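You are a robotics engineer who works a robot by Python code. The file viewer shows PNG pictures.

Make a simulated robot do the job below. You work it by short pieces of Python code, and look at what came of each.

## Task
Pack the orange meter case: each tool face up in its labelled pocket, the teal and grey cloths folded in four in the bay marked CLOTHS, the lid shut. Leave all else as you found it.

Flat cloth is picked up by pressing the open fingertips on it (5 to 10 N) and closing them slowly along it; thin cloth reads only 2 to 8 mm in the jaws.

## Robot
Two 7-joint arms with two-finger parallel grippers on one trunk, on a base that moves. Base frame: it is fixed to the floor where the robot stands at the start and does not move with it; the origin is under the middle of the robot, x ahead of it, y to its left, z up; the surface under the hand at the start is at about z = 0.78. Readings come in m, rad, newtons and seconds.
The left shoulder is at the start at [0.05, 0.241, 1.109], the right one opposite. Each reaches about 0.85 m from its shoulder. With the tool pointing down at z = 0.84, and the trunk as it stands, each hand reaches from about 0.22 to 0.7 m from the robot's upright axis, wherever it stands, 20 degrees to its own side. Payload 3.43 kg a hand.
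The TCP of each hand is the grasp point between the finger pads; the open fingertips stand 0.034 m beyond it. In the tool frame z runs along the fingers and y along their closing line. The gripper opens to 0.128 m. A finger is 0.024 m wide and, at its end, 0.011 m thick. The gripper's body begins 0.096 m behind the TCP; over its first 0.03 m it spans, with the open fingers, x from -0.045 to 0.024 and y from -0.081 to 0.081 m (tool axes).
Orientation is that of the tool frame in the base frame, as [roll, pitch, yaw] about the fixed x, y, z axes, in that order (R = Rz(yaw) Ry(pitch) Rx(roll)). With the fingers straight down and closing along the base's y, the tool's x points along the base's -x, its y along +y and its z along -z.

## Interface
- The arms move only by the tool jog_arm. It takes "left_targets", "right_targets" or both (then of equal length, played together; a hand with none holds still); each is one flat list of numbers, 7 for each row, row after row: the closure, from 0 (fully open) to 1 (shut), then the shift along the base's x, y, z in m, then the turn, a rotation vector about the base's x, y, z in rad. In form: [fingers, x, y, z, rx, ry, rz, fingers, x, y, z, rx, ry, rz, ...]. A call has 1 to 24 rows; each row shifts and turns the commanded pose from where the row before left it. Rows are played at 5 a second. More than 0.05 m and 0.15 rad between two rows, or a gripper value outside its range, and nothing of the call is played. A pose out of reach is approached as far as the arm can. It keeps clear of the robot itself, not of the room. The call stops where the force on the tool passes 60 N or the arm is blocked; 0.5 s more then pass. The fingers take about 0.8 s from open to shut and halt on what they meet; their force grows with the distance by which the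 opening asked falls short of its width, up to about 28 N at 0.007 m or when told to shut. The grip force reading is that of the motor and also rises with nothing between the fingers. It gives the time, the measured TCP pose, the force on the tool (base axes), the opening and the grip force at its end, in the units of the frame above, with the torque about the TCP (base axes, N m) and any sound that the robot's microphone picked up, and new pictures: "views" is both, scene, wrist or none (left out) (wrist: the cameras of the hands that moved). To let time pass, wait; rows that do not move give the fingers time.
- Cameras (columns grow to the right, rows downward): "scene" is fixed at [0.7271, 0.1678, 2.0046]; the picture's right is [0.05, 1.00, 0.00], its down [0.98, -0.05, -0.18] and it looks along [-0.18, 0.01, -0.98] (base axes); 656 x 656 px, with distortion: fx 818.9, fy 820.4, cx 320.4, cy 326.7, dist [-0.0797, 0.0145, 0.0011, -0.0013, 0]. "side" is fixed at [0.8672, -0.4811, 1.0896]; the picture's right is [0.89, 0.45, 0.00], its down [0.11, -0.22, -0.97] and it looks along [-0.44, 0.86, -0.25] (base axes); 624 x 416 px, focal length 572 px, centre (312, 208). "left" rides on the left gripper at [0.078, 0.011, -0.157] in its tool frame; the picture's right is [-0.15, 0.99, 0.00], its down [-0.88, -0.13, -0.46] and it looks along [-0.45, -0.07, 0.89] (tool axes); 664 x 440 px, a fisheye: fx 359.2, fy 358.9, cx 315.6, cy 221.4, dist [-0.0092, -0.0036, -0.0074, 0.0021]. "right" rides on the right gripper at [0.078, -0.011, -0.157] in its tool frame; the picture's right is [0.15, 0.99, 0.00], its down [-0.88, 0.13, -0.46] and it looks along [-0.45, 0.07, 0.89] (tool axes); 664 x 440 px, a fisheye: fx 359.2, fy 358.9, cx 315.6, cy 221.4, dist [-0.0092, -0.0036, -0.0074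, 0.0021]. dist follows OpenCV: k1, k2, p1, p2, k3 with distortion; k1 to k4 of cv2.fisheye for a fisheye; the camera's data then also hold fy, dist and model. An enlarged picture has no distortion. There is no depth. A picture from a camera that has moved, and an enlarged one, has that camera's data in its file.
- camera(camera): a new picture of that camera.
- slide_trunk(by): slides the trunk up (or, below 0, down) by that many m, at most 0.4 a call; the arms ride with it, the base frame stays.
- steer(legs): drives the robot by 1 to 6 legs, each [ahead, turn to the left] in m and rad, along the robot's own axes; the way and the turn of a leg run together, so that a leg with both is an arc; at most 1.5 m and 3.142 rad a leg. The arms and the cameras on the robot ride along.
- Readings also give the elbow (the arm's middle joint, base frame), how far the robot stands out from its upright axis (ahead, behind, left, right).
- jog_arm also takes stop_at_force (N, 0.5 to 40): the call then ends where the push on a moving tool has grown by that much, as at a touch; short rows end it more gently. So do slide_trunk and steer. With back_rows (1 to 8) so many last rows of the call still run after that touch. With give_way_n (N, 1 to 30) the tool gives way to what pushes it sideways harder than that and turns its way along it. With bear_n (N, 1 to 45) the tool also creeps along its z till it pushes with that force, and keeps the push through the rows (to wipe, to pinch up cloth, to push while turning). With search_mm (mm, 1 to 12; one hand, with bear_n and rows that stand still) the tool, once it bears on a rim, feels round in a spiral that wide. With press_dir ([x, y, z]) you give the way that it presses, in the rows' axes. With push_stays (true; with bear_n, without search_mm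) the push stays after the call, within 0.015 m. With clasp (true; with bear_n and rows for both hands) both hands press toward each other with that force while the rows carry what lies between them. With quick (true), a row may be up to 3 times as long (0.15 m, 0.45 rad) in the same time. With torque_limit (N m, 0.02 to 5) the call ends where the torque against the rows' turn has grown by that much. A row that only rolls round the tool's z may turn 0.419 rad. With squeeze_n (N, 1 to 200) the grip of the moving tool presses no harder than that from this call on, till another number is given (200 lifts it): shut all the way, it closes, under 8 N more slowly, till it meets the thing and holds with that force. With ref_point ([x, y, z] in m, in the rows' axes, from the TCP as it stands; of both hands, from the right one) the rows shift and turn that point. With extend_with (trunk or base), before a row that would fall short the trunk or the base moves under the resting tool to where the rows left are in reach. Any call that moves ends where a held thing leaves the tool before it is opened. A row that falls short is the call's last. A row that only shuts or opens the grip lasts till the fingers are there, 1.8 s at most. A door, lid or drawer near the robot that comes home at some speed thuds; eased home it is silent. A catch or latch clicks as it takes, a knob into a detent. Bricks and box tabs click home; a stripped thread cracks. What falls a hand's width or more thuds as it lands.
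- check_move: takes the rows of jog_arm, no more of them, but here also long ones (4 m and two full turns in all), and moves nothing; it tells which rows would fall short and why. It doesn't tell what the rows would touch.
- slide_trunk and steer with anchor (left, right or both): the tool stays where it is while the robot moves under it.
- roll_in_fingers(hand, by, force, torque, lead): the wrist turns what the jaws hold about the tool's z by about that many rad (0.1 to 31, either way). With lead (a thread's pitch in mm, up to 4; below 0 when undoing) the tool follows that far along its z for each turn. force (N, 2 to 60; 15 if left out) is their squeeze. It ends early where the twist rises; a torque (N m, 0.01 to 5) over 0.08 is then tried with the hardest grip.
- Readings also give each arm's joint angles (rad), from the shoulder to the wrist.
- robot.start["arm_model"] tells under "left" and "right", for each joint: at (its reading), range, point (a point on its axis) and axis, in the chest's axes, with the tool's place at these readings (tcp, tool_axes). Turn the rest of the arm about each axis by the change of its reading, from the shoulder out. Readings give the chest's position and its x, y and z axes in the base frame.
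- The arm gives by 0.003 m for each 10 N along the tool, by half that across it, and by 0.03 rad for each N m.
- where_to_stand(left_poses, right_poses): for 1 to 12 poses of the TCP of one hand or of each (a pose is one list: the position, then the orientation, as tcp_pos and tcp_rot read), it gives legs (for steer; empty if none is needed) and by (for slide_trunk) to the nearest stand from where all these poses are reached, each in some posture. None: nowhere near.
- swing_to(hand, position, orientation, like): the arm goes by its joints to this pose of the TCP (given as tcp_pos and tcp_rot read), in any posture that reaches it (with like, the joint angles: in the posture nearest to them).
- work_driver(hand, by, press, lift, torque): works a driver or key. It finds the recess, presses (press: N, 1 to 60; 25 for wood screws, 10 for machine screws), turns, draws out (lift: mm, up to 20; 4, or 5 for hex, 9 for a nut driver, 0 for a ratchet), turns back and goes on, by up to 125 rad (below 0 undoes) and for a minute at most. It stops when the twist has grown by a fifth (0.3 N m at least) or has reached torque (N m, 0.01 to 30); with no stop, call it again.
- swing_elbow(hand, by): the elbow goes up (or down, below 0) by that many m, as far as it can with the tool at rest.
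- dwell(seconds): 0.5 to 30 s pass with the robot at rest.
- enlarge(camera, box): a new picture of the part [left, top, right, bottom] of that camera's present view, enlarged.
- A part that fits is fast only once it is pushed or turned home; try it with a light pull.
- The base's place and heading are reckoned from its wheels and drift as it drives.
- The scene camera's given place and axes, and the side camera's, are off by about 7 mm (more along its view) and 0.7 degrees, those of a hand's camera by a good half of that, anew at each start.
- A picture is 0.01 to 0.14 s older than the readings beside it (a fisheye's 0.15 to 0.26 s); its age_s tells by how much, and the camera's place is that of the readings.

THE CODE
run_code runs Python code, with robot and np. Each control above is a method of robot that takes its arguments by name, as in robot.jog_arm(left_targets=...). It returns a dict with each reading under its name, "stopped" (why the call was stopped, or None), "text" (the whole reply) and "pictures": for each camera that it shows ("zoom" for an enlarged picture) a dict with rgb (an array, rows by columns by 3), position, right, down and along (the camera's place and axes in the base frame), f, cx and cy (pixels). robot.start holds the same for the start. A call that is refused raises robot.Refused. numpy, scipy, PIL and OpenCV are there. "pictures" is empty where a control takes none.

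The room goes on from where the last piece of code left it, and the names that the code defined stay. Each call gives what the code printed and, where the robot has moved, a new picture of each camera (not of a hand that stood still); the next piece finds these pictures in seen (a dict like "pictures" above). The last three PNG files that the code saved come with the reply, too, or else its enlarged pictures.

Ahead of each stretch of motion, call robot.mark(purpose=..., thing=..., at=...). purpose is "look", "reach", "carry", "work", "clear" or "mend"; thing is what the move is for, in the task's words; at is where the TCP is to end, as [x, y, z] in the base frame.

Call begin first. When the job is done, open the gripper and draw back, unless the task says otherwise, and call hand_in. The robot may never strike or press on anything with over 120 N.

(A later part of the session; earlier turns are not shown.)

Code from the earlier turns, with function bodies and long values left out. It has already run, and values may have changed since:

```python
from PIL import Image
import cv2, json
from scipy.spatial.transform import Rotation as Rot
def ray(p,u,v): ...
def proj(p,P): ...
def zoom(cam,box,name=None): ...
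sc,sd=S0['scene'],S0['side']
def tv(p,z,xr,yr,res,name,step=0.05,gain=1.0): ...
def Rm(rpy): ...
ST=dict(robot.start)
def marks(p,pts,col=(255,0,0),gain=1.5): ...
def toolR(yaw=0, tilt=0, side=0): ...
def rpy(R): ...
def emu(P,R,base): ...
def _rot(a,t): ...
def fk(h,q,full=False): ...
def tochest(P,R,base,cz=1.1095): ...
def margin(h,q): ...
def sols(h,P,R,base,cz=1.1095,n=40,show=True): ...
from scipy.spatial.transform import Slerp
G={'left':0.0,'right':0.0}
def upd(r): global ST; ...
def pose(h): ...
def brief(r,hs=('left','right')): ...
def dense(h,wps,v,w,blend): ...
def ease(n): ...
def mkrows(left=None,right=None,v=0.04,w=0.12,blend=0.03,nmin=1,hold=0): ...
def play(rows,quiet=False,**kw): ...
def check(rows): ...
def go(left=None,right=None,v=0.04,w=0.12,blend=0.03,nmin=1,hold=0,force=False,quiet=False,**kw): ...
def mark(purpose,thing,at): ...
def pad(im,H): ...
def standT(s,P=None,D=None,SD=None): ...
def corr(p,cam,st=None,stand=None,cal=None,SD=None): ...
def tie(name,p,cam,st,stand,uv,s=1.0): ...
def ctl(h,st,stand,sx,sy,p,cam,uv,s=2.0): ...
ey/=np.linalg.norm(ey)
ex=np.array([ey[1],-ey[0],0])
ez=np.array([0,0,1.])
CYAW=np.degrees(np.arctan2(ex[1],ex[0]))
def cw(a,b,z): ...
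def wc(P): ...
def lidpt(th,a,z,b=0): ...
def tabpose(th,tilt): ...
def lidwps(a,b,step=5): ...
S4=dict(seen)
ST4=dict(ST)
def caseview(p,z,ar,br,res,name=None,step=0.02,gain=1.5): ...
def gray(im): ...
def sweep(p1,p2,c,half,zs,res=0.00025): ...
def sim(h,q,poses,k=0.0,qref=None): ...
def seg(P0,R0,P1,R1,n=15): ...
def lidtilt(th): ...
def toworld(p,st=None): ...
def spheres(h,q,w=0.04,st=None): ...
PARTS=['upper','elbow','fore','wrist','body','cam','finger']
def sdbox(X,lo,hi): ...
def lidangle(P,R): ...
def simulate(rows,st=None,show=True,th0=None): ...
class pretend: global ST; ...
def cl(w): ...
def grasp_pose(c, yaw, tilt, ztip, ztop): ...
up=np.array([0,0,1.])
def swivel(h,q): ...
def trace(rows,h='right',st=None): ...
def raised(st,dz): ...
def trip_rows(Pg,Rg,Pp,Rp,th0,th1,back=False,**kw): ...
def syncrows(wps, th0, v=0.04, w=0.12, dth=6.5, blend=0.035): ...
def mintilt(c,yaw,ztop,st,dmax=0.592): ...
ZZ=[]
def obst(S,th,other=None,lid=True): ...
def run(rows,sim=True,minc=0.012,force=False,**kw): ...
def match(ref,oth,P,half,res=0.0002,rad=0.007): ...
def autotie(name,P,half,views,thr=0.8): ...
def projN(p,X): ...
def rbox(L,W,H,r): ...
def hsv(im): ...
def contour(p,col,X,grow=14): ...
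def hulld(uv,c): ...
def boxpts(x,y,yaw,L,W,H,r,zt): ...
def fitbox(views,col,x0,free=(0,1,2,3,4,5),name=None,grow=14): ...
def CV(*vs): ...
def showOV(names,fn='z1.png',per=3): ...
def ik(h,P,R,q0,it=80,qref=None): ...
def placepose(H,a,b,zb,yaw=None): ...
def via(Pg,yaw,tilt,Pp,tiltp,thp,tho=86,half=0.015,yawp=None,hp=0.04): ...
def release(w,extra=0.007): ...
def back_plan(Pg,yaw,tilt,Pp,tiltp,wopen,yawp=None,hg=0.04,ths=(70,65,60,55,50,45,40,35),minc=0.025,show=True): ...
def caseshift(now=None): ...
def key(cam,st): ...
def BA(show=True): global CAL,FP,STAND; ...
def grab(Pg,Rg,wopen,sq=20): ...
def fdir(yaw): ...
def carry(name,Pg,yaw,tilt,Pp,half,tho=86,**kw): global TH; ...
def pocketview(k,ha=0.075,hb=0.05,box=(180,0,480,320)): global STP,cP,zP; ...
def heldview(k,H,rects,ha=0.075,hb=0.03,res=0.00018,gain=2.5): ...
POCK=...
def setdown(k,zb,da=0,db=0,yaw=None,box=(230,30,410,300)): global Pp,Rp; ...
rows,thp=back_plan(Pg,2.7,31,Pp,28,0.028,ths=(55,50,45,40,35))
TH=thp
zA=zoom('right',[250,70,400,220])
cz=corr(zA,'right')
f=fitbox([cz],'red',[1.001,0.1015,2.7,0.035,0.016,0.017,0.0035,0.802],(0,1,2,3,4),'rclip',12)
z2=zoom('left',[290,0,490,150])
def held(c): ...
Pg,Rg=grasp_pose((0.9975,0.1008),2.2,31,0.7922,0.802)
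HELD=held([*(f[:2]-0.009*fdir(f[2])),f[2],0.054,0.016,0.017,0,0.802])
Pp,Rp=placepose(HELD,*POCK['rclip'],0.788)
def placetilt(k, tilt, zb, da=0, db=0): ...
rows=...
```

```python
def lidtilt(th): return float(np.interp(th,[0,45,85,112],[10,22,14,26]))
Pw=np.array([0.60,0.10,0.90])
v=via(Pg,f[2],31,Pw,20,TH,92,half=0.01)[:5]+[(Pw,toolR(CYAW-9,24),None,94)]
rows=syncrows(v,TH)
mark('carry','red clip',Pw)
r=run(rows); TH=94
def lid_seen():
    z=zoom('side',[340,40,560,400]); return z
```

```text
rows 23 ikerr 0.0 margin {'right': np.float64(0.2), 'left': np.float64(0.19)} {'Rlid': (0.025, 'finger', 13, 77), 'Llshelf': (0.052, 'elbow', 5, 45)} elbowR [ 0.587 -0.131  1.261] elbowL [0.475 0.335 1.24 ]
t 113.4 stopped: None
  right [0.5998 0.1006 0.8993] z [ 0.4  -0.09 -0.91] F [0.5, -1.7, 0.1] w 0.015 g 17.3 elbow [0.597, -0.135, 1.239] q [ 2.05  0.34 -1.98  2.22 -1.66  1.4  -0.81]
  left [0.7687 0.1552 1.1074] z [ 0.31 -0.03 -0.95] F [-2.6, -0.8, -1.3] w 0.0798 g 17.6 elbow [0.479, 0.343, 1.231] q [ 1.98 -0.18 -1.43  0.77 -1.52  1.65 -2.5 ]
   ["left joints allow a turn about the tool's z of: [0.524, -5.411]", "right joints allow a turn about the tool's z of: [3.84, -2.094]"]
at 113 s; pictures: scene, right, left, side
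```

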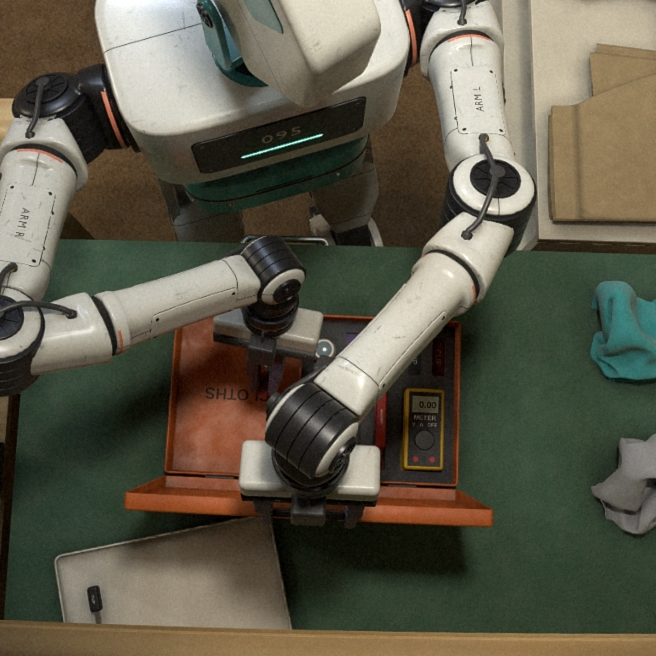

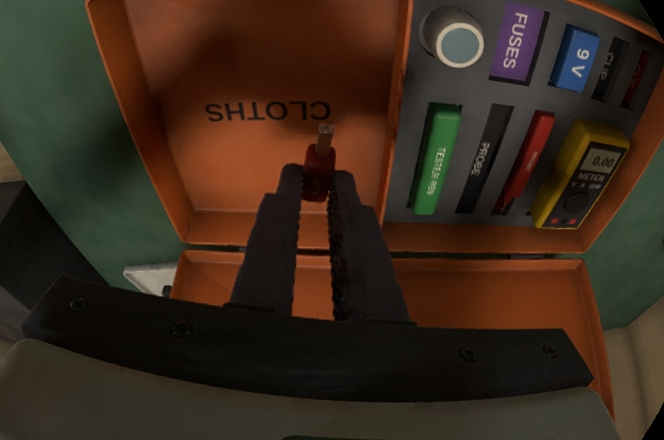

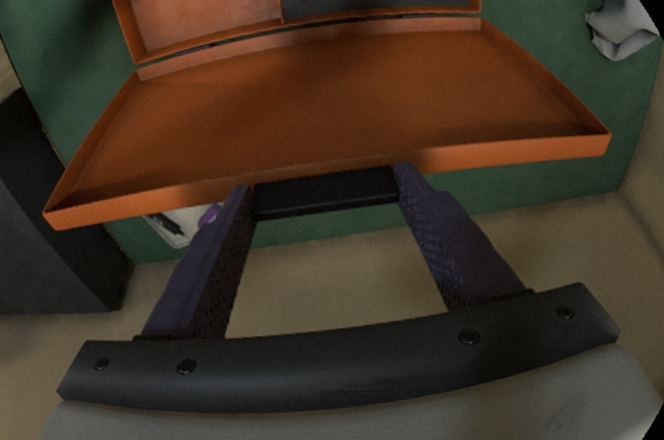

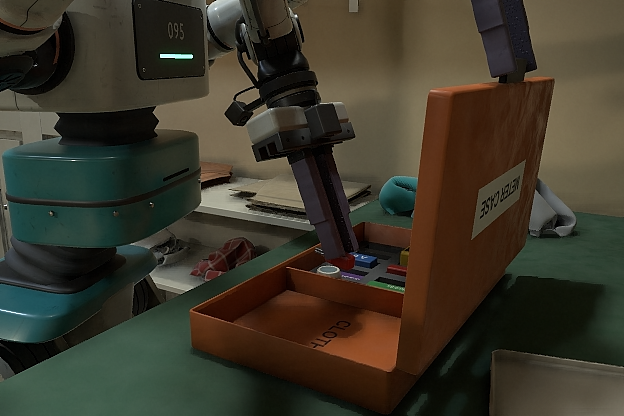

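```python
mark('work','lid of the meter case',tabpose(106,lidtilt(106))[0])
r=go(left=lidwps(94,105,2),v=0.006,blend=0,hold=0,squeeze_n=2.5,stop_at_force=6)
def lidtheta():
    s=corr(robot.camera(camera='side')['pictures']['side'],'side'); im=marks(s,[],gain=2)
    for th,col in((95,(255,255,0)),(100,(0,255,0)),(105,(0,255,255)),(110,(255,0,255))):
        a=proj(s,lidpt(th,0.12,0.825,-0.21)); b=proj(s,lidpt(th,-0.12,0.825,-0.21)); cv2.line(im,tuple(int(x) for x in a),tuple(int(x) for x in b),col,1)
    Image.fromarray(cv2.resize(im[20:416,170:600],None,fx=2,fy=2,interpolation=cv2.INTER_CUBIC)).save('z1.png'); return s
s=lidtheta(); print(lidangle(*pose('left')))
P=cw(-0.119,-0.205,0.825); print(match(corr(S4['side'],'side'),s,P,(0.015,0.015),res=0.0004,rad=0.01)[0]-P)
```

```text
t 115.8 stopped: None
  left [0.815  0.1512 1.0972] z [ 0.39 -0.03 -0.92] F [-0.2, 0.3, 0.3] w 0.08 g 3.6 elbow [0.482, 0.311, 1.219] q [ 1.95 -0.29 -1.46  0.55 -1.58  1.53 -2.62]
   ["left joints allow a turn about the tool's z of: [0.349, 0.0]"]
104.60984301340255
[-0.0001 -0.0005  0.    ]
at 116 s; pictures: scene, left, side, z1.png
```

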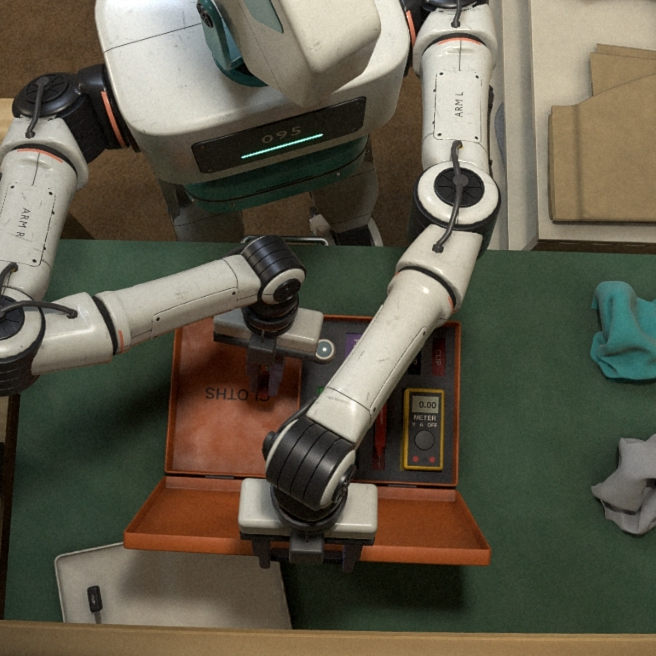

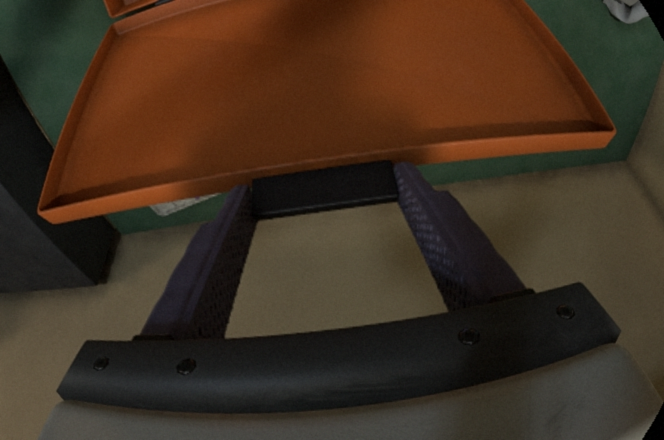

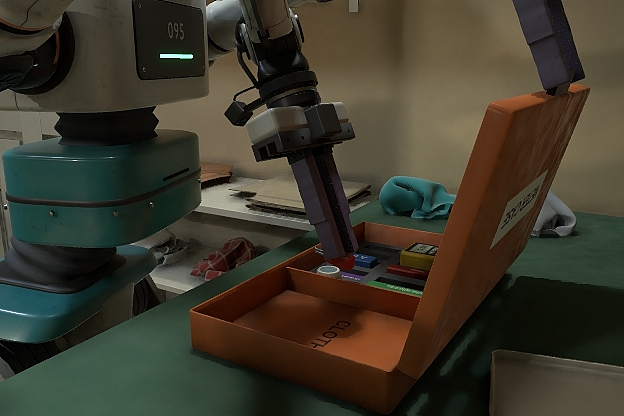

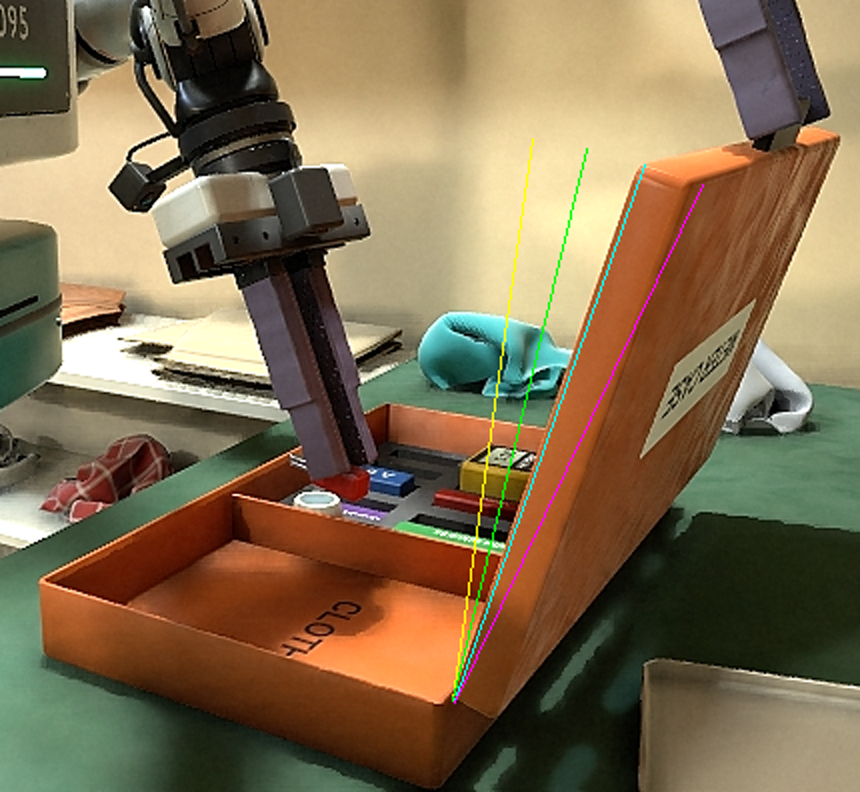

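```python
wps=[(*tabpose(t,float(np.interp(t,[104.6,112],[23,35]))),1.0) for t in np.linspace(104.6,112,5)[1:]]
mark('work','lid of the meter case',wps[-1][0])
r=go(left=wps,v=0.005,w=0.04,blend=0,stop_at_force=6)
s=lidtheta(); print(lidangle(*pose('left')))
P=cw(-0.119,-0.205,0.825); print(match(corr(S4['side'],'side'),s,P,(0.015,0.015),res=0.0004,rad=0.01)[0]-P)
```

```text
t 117.1 stopped: stopped in row 4 (left hand): the force on the tool changed by as much as was asked; the commanded pose now lies on the row's line, as far along as the tool got
  left [0.8191 0.1508 1.0954] z [ 0.43 -0.03 -0.9 ] F [2.9, -0.1, 1.4] w 0.08 g 3.5 elbow [0.4839, 0.325, 1.218] q [ 1.94 -0.24 -1.47  0.65 -1.6   1.49 -2.56]
   ["left joints allow a turn about the tool's z of: [0.349, -5.585]", "stopped in row 4 (left hand): the force on the tool changed by as much as was asked; the commanded pose now lies on the row's line, as far along as the tool got"]
105.7735028421588
[ 0.0001 -0.0006  0.    ]
at 117 s; pictures: scene, left, side, z1.png
```

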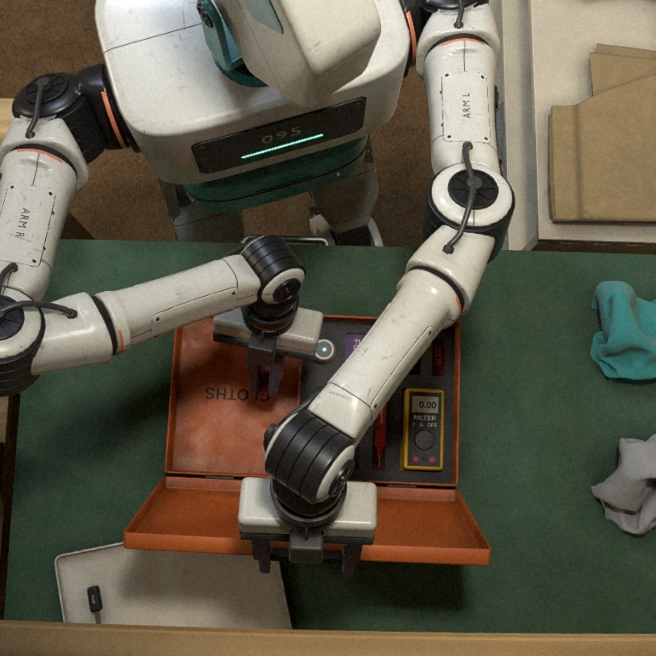

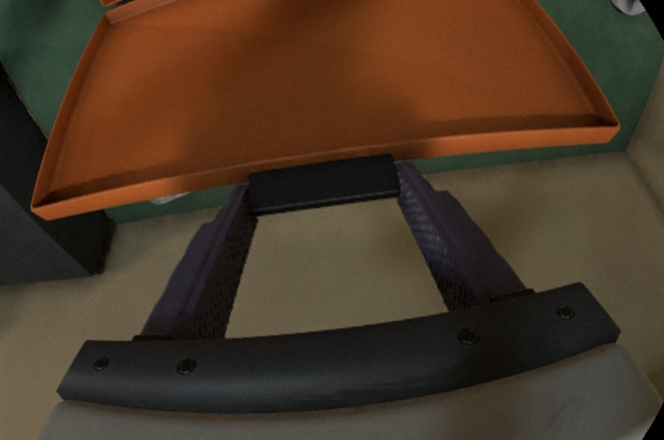

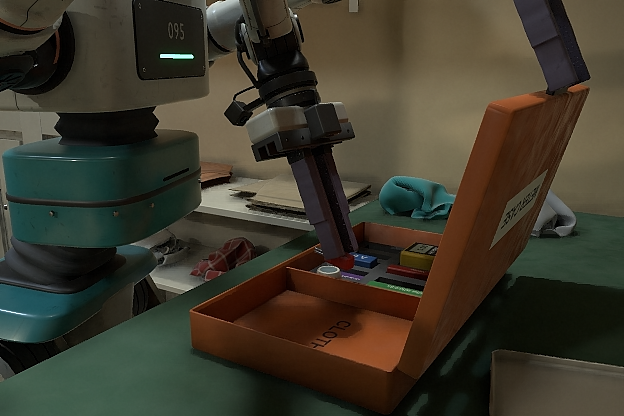

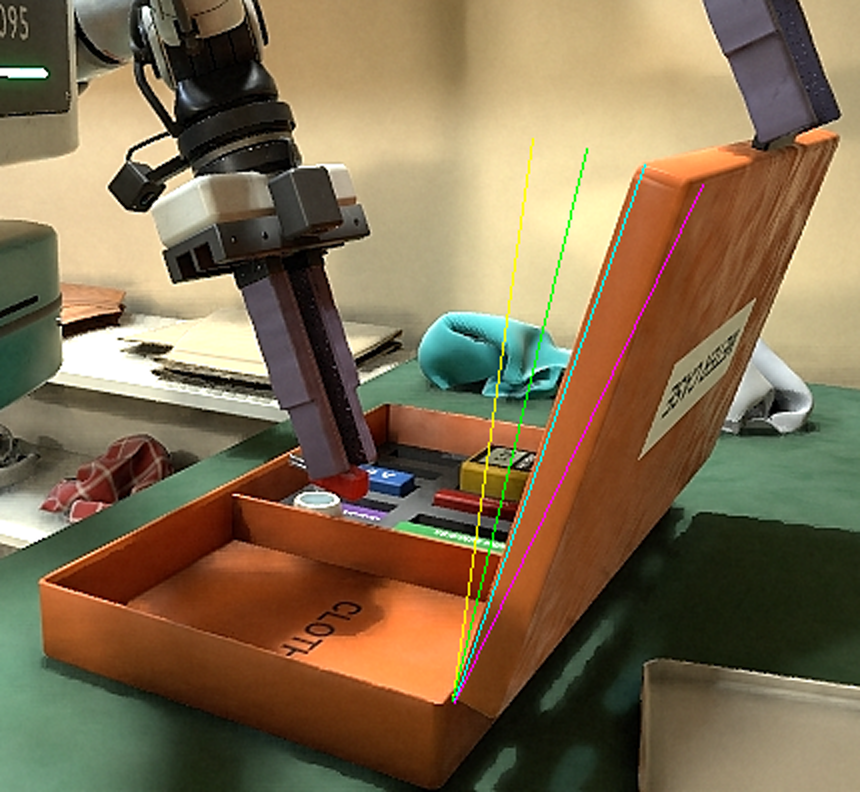

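```python
TH=105; LIDHELD=False
P,R=pose('left'); mark('clear','lid of the meter case',(0.62,0.47,1.03))
r=play({'left':np.array([[cl(0.105),0,0,0,0,0,0]],float)},squeeze_n=200,quiet=True)
rows=mkrows(left=[(P-0.05*R[:,2]-0.015*ex,R,cl(0.105)),((0.68,0.28,1.12),toolR(5,20),cl(0.08)),((0.62,0.47,1.03),toolR(15,8),cl(0.06))])
r=run(rows,minc=0.0)
def turned(st,dth,fwd=0):
    st=dict(st); x,y,h=st['robot x, y, heading']; c=np.array([x,y,0]); Rz=_rot(ez,dth); d=fwd*np.array([np.cos(h+dth/2),np.sin(h+dth/2),0])
    for k in('left','right'):
        st[k+'_tcp_pos']=(Rz@(np.array(st[k+'_tcp_pos'])-c)+c+d).tolist(); st[k+'_tcp_rot']=rpy(Rz@Rm(st[k+'_tcp_rot']))
    st['robot x, y, heading']=[x+d[0],y+d[1],h+dth]; st['chest position']=(np.array(st['chest position'])+d).tolist(); return st
def check_as(rows,dth):
    Rz=_rot(ez,-dth); o={}
    for h,a in rows.items():
        b=a.copy(); b[:,1:4]=a[:,1:4]@Rz.T; b[:,4:]=a[:,4:]@Rz.T; o[h]=b
    return check(o)
Pp,Rp=placepose(HELD,*POCK['rclip'],0.788)
for dth in(0.12,0.16,0.2,0.24):
    with pretend(turned(ST,dth)):
        rows=mkrows(right=[(Pp+0.055*up-0.05*ey,Rp),(Pp+0.04*up,Rp),(Pp,Rp)]); simulate(rows); print(dth,check_as(rows,dth))
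```

```text
rows 13 ikerr 0.0 margin {'left': np.float64(0.16)} {'Llid': (0.005, 'finger', 0, 105), 'Llshelf': (-0.012, 'elbow', 8, 105)} elbowR [ 0.598 -0.134  1.24 ] elbowL [0.336 0.606 1.203]
Traceback (most recent call last):
  File "code62", line 6, in <module>
    r=run(rows,minc=0.0)
  File "code29", line 19, in run
    if bad and not force: raise RuntimeError(('too near',bad))
                          ^^^^^^^^^^^^^^^^^^^^^^^^^^^^^^^^^^^^
RuntimeError: ('too near', {'Llshelf': (-0.012, 'elbow', 8, 105)})
at 118 s; pictures: scene, left, side
```

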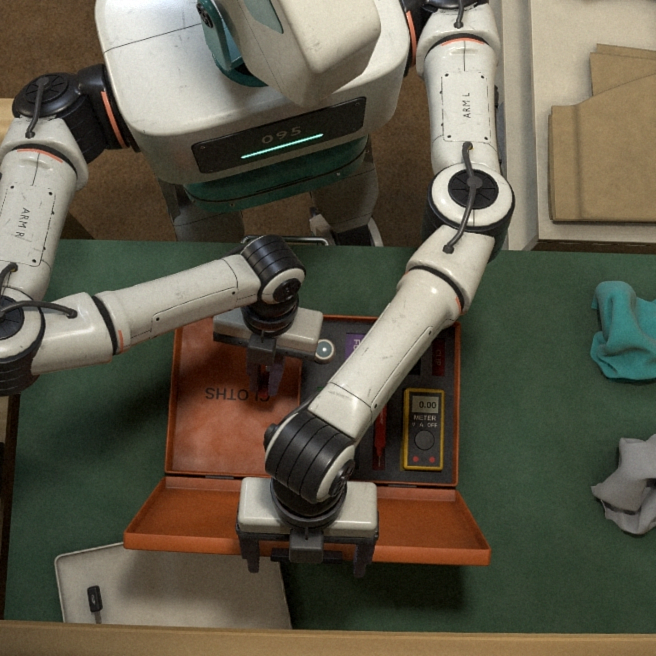

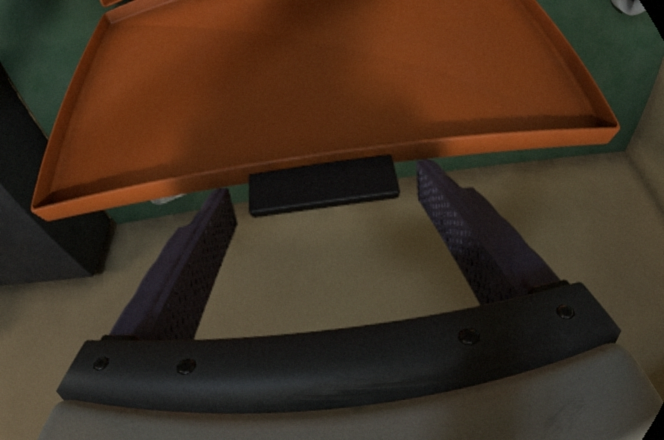

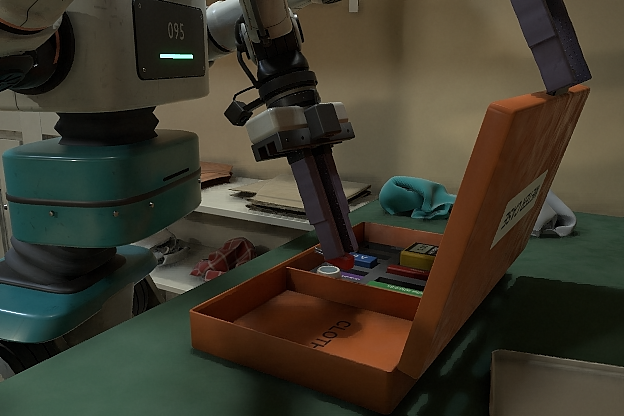

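```python
z=corr(ZZ[2],'right',ST4); o,d=ray(z,368,571); s=(1.125+0.07*o[1]-o[0])/(d[0]-0.07*d[1]); print('far bracket foot',o+d*s)
z=corr(ZZ[0],'left',ST4); o,d=ray(z,585,528); s=(1.125+0.07*o[1]-o[0])/(d[0]-0.07*d[1]); print('far bracket top',o+d*s)
sdc=corr(sd,'side')
for uv in[(353,12),(176,19)]:
    o,d=ray(sdc,*uv); s=(0.866-0.065*o[0]-o[1])/(d[1]+0.065*d[0]); print('left bracket foot',o+d*s)
```

```text
far bracket foot [1.1692 0.632  1.2569]
far bracket top [1.17   0.6425 1.3941]
left bracket foot [0.3027 0.8463 1.2002]
left bracket foot [-0.2633  0.8831  1.201 ]
at 118 s; pictures: none, as the robot has not moved
```

```python
_obst1=obst
def obst(S,th,other=None,lid=True):
    D=_obst1(S,th,other,lid); X=S[:,:3]
    v=sdbox(X,(-0.45,0.54,1.325),(0.47,0.9,1.7))-S[:,3]; D['lshelf']=(v.min(),PARTS[int(S[v.argmin(),4])]); return D
P,R=pose('left'); mark('clear','lid of the meter case',(0.63,0.47,0.98))
rows=mkrows(left=[(P-0.05*R[:,2]-0.015*ex,R,cl(0.105)),((0.69,0.27,1.10),toolR(5,20),cl(0.08)),((0.63,0.47,0.98),toolR(10,6),cl(0.06))])
r=run(rows,minc=0.004)
def turned(st,dth,fwd=0):
    st=dict(st); x,y,h=st['robot x, y, heading']; c=np.array([x,y,0]); Rz=_rot(ez,dth); d=fwd*np.array([np.cos(h+dth/2),np.sin(h+dth/2),0])
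    for k in('left','right'):
        st[k+'_tcp_pos']=(Rz@(np.array(st[k+'_tcp_pos'])-c)+c+d).tolist(); st[k+'_tcp_rot']=rpy(Rz@Rm(st[k+'_tcp_rot']))
    st['robot x, y, heading']=[x+d[0],y+d[1],h+dth]; st['chest position']=(np.array(st['chest position'])+d).tolist(); return st
def check_as(rows,dth):
    Rz=_rot(ez,-dth); o={}
    for h,a in rows.items():
        b=a.copy(); b[:,1:4]=a[:,1:4]@Rz.T; b[:,4:]=a[:,4:]@Rz.T; o[h]=b
    return check(o)
Pp,Rp=placepose(HELD,*POCK['rclip'],0.788)
for dth in(0.12,0.16,0.2,0.24):
    with pretend(turned(ST,dth)):
        rows=mkrows(right=[(Pp+0.055*up-0.05*ey,Rp),(Pp+0.04*up,Rp),(Pp,Rp)]); simulate(rows); print(dth,check_as(rows,dth))
```

```text
rows 13 ikerr 0.0 margin {'left': np.float64(0.17)} {'Llid': (0.006, 'finger', 0, 105), 'Llshelf': (0.036, 'elbow', 6, 105)} elbowR [ 0.598 -0.134  1.24 ] elbowL [0.35  0.609 1.165]
t 120.8 stopped: None
  left [0.6297 0.4701 0.9799] z [ 0.1   0.02 -1.  ] F [-0.2, -0.6, 1.0] w 0.061 g 0.0 elbow [0.351, 0.611, 1.156] q [ 1.78  0.83 -1.52  1.66 -1.48  1.69 -2.4 ]
   ["left joints allow a turn about the tool's z of: [0.524, -5.411]"]
rows 8 ikerr 0.0 margin {'right': np.float64(0.08)} {} elbowR [0.568 0.108 1.132] elbowL [0.287 0.625 1.155]
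0.12 every row is in reach
rows 8 ikerr 0.0 margin {'right': np.float64(0.12)} {} elbowR [0.574 0.114 1.14 ] elbowL [0.266 0.628 1.155]
0.16 every row is in reach
rows 7 ikerr 0.0 margin {'right': np.float64(0.15)} {} elbowR [0.579 0.122 1.15 ] elbowL [0.245 0.63  1.155]
0.2 every row is in reach
rows 7 ikerr 0.0 margin {'right': np.float64(0.18)} {} elbowR [0.584 0.129 1.159] elbowL [0.223 0.631 1.155]
0.24 every row is in reach
at 121 s; pictures: scene, left, side
```

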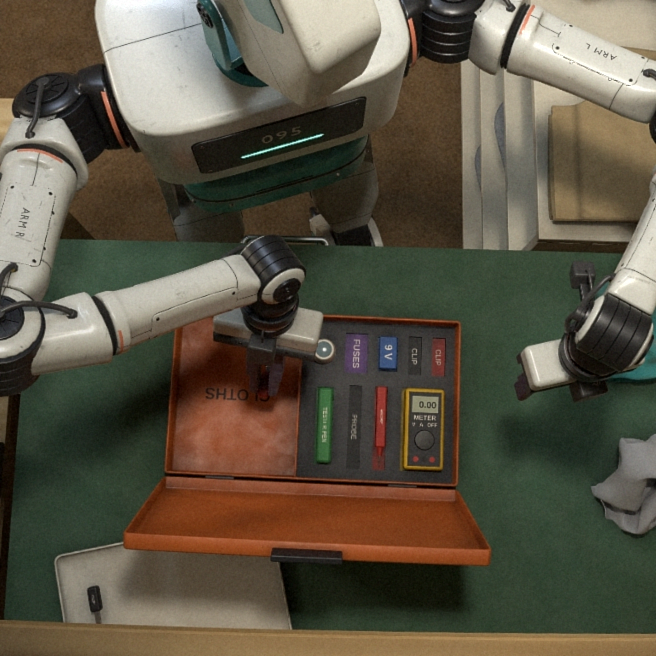

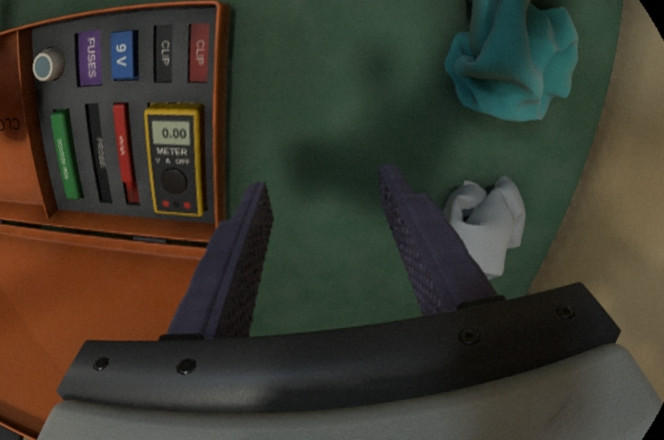

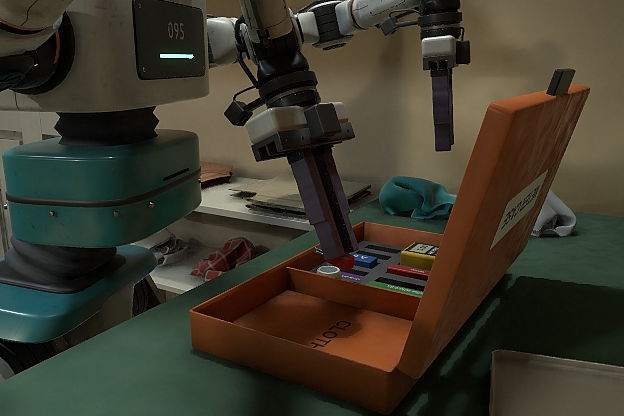

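```python
ST10=dict(ST); zcl_t=zoom('left',[430,0,600,140]); zcl_g=zoom('left',[420,160,550,290]); zl10=zoom('left',[0,0,240,240])
mark('carry','red clip',Pp)
r=upd(robot.steer(legs=[[0,0.13]])); brief(r); print(ST['robot x, y, heading'])
if not r['stopped']:
    r=run(mkrows(right=[(Pp+0.055*up-0.05*ey,Rp),(Pp+0.04*up,Rp)]))
    pocketview('rclip'); heldview('rclip',0.017,[(-0.009,0.027,0.016),(0.009-0.006,0.009+0.006,0.004)],0.045,0.03,0.00013)
```

```text
t 122.0 stopped: None
  left [0.5801 0.5198 0.9802] z [ 0.09  0.03 -0.99] F [0.9, 0.2, -1.0] w 0.061 g 0.0 elbow [0.286, 0.625, 1.156] q [ 1.78  0.83 -1.52  1.66 -1.48  1.69 -2.39]
  right [0.5961 0.1494 0.8994] z [ 0.4  -0.04 -0.91] F [1.1, -0.7, 1.3] w 0.015 g 17.0 elbow [0.624, -0.085, 1.239] q [ 2.05  0.34 -1.98  2.22 -1.66  1.4  -0.81]
[0.2059, 0.0975, 0.383]
rows 7 ikerr 0.0 margin {'right': np.float64(0.08)} {'Rarm': (0.059, 'wrist', 6, 105)} elbowR [0.561 0.11  1.165] elbowL [0.285 0.625 1.156]
t 124.6 stopped: None
  right [0.5645 0.3571 0.8712] z [ 0.51 -0.04 -0.86] F [-0.2, 0.4, -0.1] w 0.015 g 17.2 elbow [0.571, 0.104, 1.144] q [ 1.71 -0.29 -1.8   1.44 -1.84  1.64 -0.94]
   ["right joints allow a turn about the tool's z of: [4.014, -0.698]"]
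held centre in case frame [-0.0707  0.1832  0.8286] yaw 0.08 up [ 0.003 -0.     1.   ]
at 125 s; pictures: scene, right, left, side, z1.png, z2.png
```

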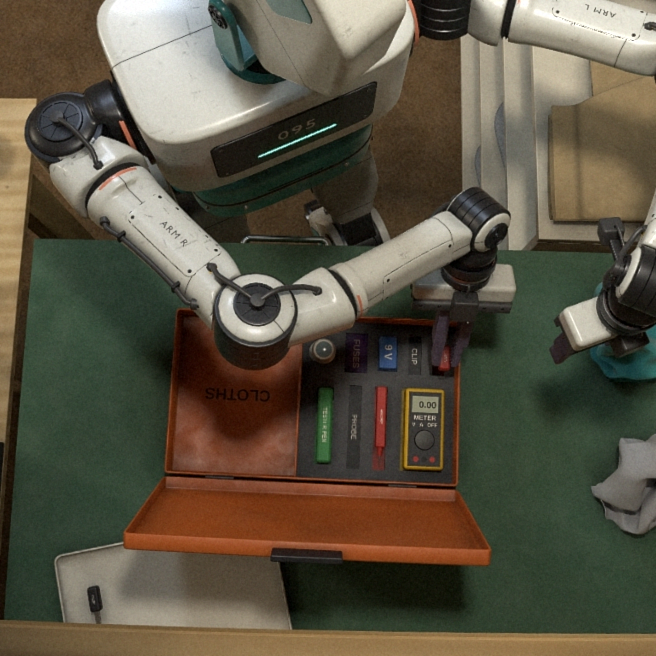

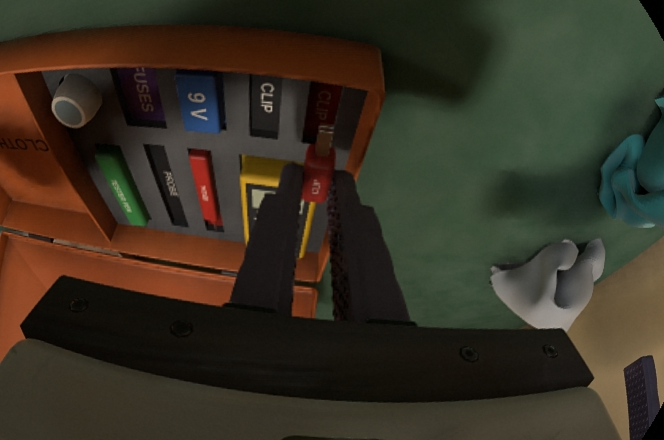

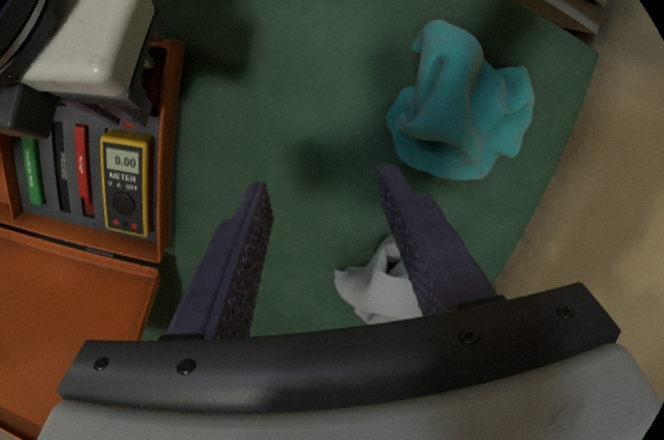

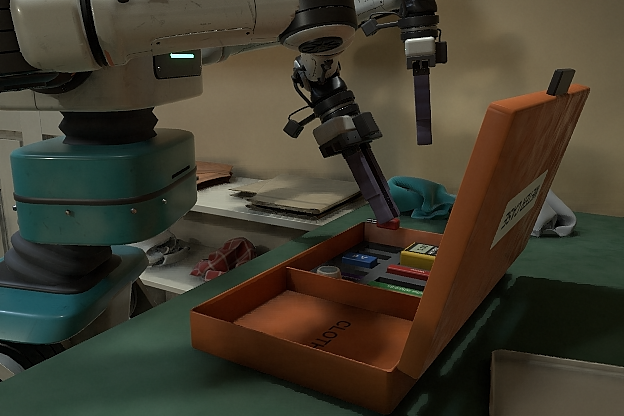

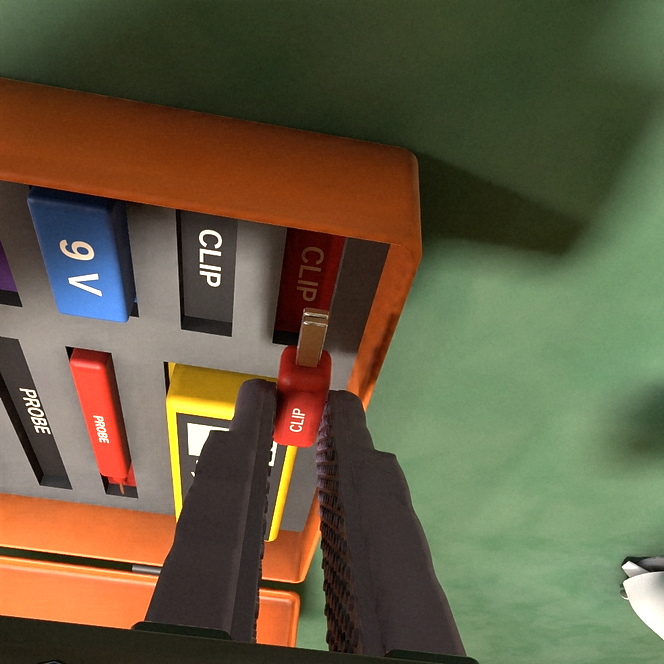

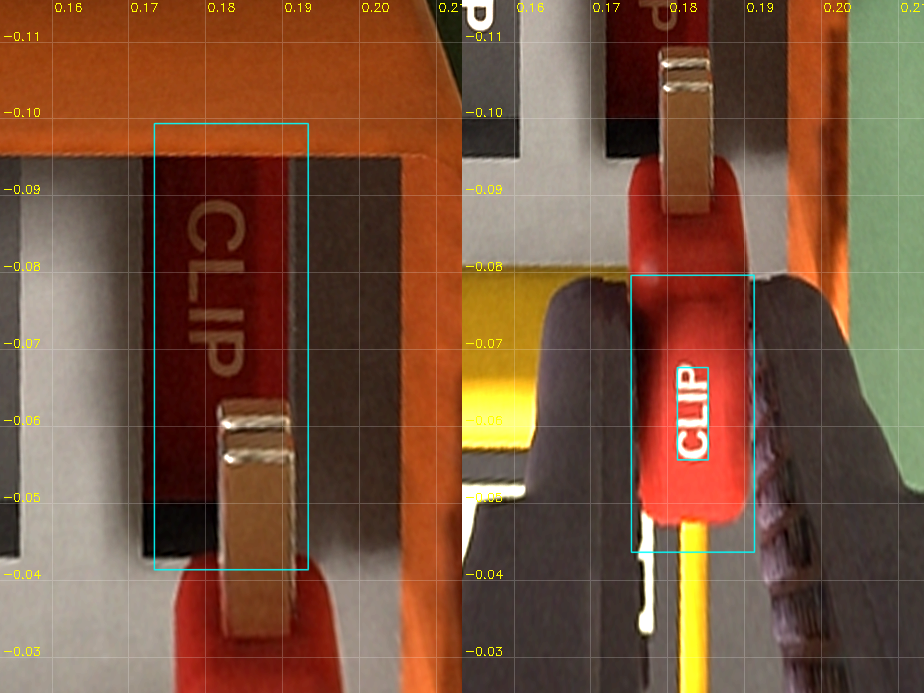

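```python
r=setdown('rclip',0.788,-0.0013,-0.0014,box=(250,70,400,250))
```

```text
t 126.7 stopped: None
  right [0.5633 0.356  0.8308] z [ 0.52 -0.05 -0.86] F [1.8, 0.0, 3.0] w 0.015 g 17.7 elbow [0.571, 0.107, 1.111] q [ 1.59 -0.3  -1.84  1.43 -1.95  1.63 -0.92]
   ["right joints allow a turn about the tool's z of: [3.491, -0.349]"]
off target [0.     0.0001 0.0002]
at 127 s; pictures: scene, right, side, z1.png
```

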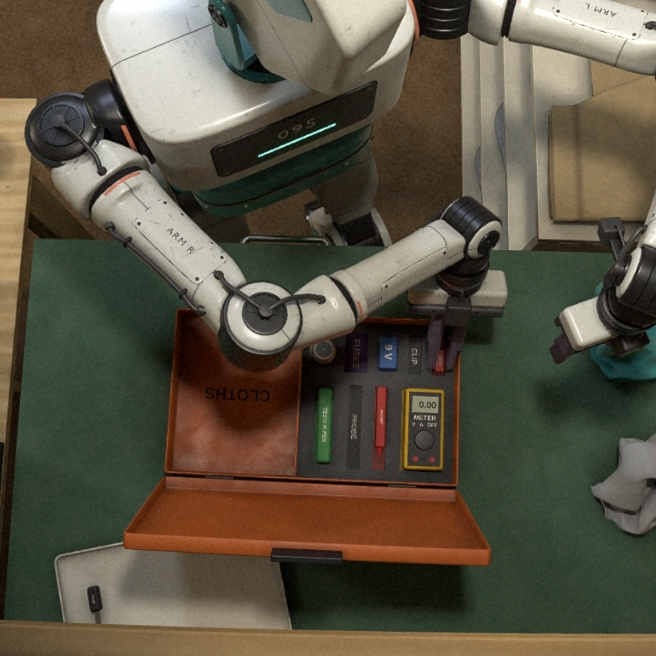

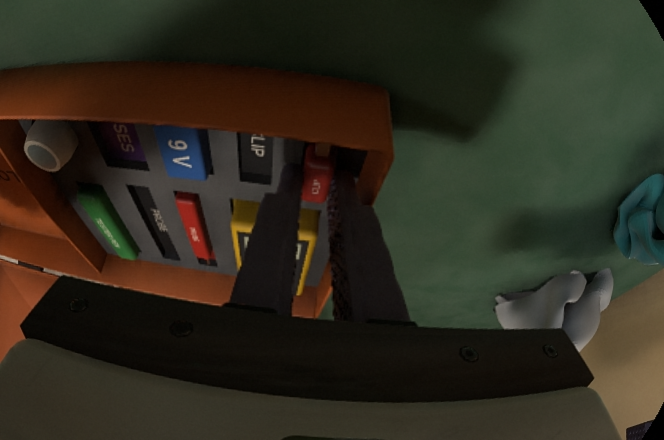

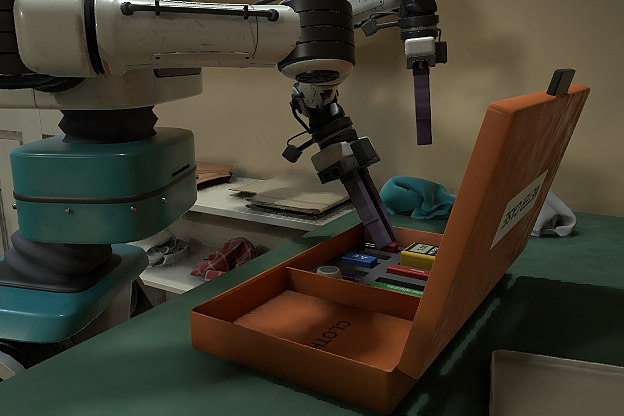

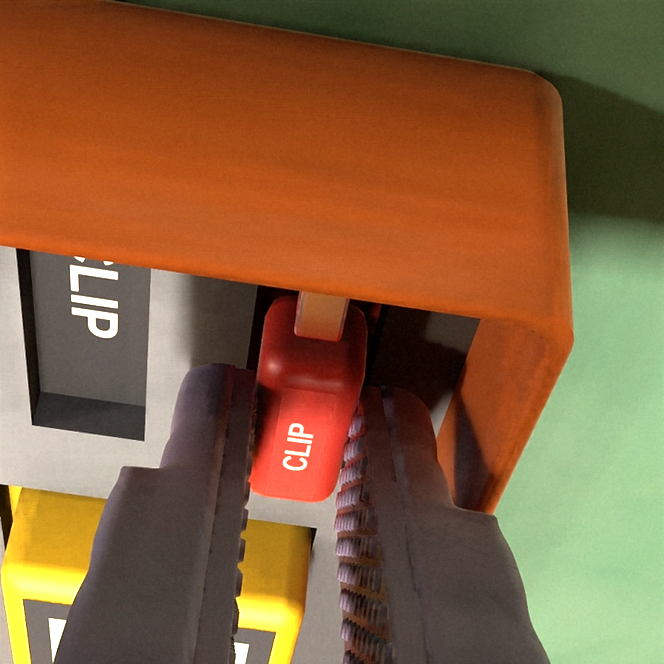

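```python
def handR(yaw,lean,leandir):
    # hand with heading yaw whose fingers are swung by lean degrees toward the compass direction leandir
    ax=np.array([np.sin(np.radians(leandir)),-np.cos(np.radians(leandir)),0])
    return Rot.from_rotvec(np.radians(lean)*ax).as_matrix()@toolR(yaw,0)
def via2(Pg,Rg,yg,Pp,Rp,yp,half=0.012,hg=0.04,hp=0.04,zt=1.02):
    yb=-0.10-half; Y=lambda s:yg+(yp-yg)*s
    return [(Pg+hg*up,Rg),
      ((min(Pg[0]-0.04,0.90),-0.155,0.94),handR(Y(0.15),10,-20)),
      ((0.82,yb-0.012,zt),handR(Y(0.35),15,-80)),
      ((0.715,yb,zt),handR(Y(0.55),15,-80)),
      ((0.655,-0.01,0.955),handR(Y(0.75),9,-30)),
      ((min(Pp[0]+0.02,0.64),Pp[1]-0.08,Pp[2]+0.065),Slerp([0,1],Rot.from_matrix(np.array([handR(Y(0.8),9,0),Rp])))(0.8).as_matrix()),
      (Pp+hp*up,Rp)]
def gflip(c,yaw,tilt,ztip,ztop):
    P,R=grasp_pose(c,yaw,tilt,ztip,ztop); return P,R@np.diag([-1.,-1,1])
JOBS=[]
Pg,Rg=grasp_pose((0.9008,-0.1598),8,8,0.7925,0.802); P2,R2=grasp_pose(cw(POCK['bclip'][0]-0.009,POCK['bclip'][1],0),CYAW,8,0.796,0.805); JOBS.append((Pg,Rg,8,P2,R2,CYAW))
Pg,Rg=gflip((0.992,-0.169),26,22,0.7925,0.802); P2,R2=gflip(cw(POCK['bprobe'][0]-0.014,POCK['bprobe'][1],0),CYAW,22,0.796,0.805); JOBS.append((Pg,Rg,26-180,P2,R2,CYAW-180))
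Pg,Rg=gflip((1.0195,-0.074),34,27,0.796,0.806); P2,R2=gflip(cw(*POCK['fuses'],0),CYAW+90,27,0.797,0.807); JOBS.append((Pg,Rg,34-180,P2,R2,CYAW-90))
s=dict(ST); prev=(Pp,Rp,CYAW); G0=G['right']; G['right']=cl(0.025)
for Pg,Rg,yg,P2,R2,yp in JOBS:
    with pretend(s): rows=mkrows(right=via2(Pg,Rg,yg,*prev)[::-1]+[(Pg,Rg)]); s,_=simulate(rows); print('  q',np.round(s['right_joint angles'],2))
    with pretend(s): rows=mkrows(right=via2(Pg,Rg,yg,P2,R2,yp)+[(P2,R2)]); s,_=simulate(rows); print('  q',np.round(s['right_joint angles'],2))
    prev=(P2,R2,yp)
G['right']=G0
```

```text
rows 24 ikerr 0.0 margin {'right': np.float64(0.1)} {'Rlid': (0.005, 'body', 18, 105), 'Rfan': (0.046, 'elbow', 19, 105), 'Rbox': (0.04, 'elbow', 23, 105)} elbowR [ 0.598 -0.28   1.131] elbowL [0.285 0.625 1.157]
  q [ 1.74  1.04 -2.02  1.19 -1.43  1.19 -2.78]
rows 23 ikerr 0.0 margin {'right': np.float64(0.2)} {'Rlid': (0.008, 'body', 4, 105), 'Rfan': (0.04, 'elbow', 2, 105), 'Rbox': (0.044, 'elbow', 0, 105)} elbowR [0.595 0.062 1.185] elbowL [0.285 0.625 1.157]
  q [ 1.84 -0.14 -2.    1.52 -1.38  1.2  -1.1 ]
rows 31 ikerr 0.0 margin {'right': np.float64(0.2)} {'Rlid': (0.021, 'body', 22, 105), 'Rbox': (0.03, 'elbow', 30, 105)} elbowR [ 0.616 -0.251  1.114] elbowL [0.285 0.625 1.157]
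  q [ 1.63  0.94 -1.99  0.81 -1.18  0.96 -0.29]
rows 22 ikerr 0.0 margin {'right': np.float64(0.2)} {'Rlid': (0.011, 'body', 5, 105), 'Rbox': (0.037, 'elbow', 0, 105)} elbowR [ 0.627 -0.015  1.199] elbowL [0.285 0.625 1.157]
  q [ 1.89  0.13 -2.1   1.8  -1.71  1.23  2.15]
rows 23 ikerr 0.0 margin {'right': np.float64(0.2)} {'Rlid': (0.011, 'body', 15, 105), 'Rbox': (0.052, 'elbow', 22, 105), 'Rwall': (0.057, 'finger', 22, 105)} elbowR [ 0.637 -0.203  1.102] elbowL [0.285 0.625 1.157]
  q [ 1.56  0.77 -1.88  0.71 -1.16  0.91 -0.37]
rows 23 ikerr 0.0 margin {'right': np.float64(0.18)} {'Rlid': (0.014, 'body', 6, 105), 'Rbox': (0.056, 'elbow', 0, 105), 'Rwall': (0.057, 'finger', 0, 105)} elbowR [ 0.648 -0.138  1.161] elbowL [0.285 0.625 1.157]
  q [ 1.78  0.54 -2.04  2.2  -1.96  0.78  0.7 ]
at 127 s; pictures: none, as the robot has not moved
```

```python
def via2(Pg,Rg,yg,Pp,Rp,yp,half=0.012,hg=0.04,hp=0.04,zt=1.03):
    yb=-0.105-half; Y=lambda s:yg+(yp-yg)*s
    return [(Pg+hg*up,Rg),
      ((min(Pg[0]-0.02,0.915),-0.168,0.955),handR(Y(0.15),8,-20)),
      ((0.835,yb-0.024,zt),handR(Y(0.35),13,-80)),
      ((0.715,yb,zt),handR(Y(0.55),15,-80)),
      ((0.655,-0.01,0.955),handR(Y(0.75),9,-30)),
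      ((min(Pp[0]+0.02,0.64),Pp[1]-0.08,Pp[2]+0.065),Slerp([0,1],Rot.from_matrix(np.array([handR(Y(0.8),9,0),Rp])))(0.8).as_matrix()),
      (Pp+hp*up,Rp)]
def back2(Pg,Rg,yg,Pp,Rp,yp,wopen,hg=0.04):
    v=via2(Pg,Rg,yg,Pp,Rp,yp,hg=hg)[::-1]; w0=0.128*(1-G['right'])
    gs=[G['right']]*2+[cl(min(w0,wopen,0.03))]*3+[cl(wopen)]*2
    return mkrows(right=[(P,R,g) for (P,R),g in zip(v,gs)])
mark('clear','red clip',Pp+0.04*up)
r=release(0.015,0.005)
Pg,Rg,yg,_,_,_=JOBS[0]
mark('reach','black clip',Pg)
r=run(back2(Pg,Rg,yg,Pp,Rp,CYAW,0.036),minc=0.015)
zA=zoom('right',[240,70,400,250]); STA=dict(ST); cz=corr(zA,'right')
Image.fromarray(np.hstack([tv(cz,zz,(0.87,0.95),(-0.185,-0.135),0.00012,'z1.png',0.01,2.0) for zz in(0.802,0.7935)])).save('z1.png')
z2=zoom('scene',[300,320,470,490]); Image.fromarray(marks(z2,[],gain=2)).save('z2.png')
```

```text
rows 24 ikerr 0.0 margin {'right': np.float64(0.1)} {'Rlid': (0.034, 'body', 19, 105), 'Rfan': (0.05, 'elbow', 13, 105), 'Rbox': (0.053, 'elbow', 23, 105), 'Rshelf': (0.056, 'wrist', 16, 105)} elbowR [ 0.594 -0.284  1.145] elbowL [0.285 0.625 1.157]
t 132.6 stopped: None
  right [ 0.8984 -0.1596  0.8676] z [ 0.13  0.02 -0.99] F [0.5, -1.1, 0.8] w 0.036 g 0.1 elbow [0.594, -0.285, 1.135] q [ 1.77  1.06 -1.92  1.19 -1.47  1.32 -2.78]
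   ["right joints allow a turn about the tool's z of: [5.76, -0.175]"]
at 133 s; pictures: scene, right, side, z1.png, z2.png
```

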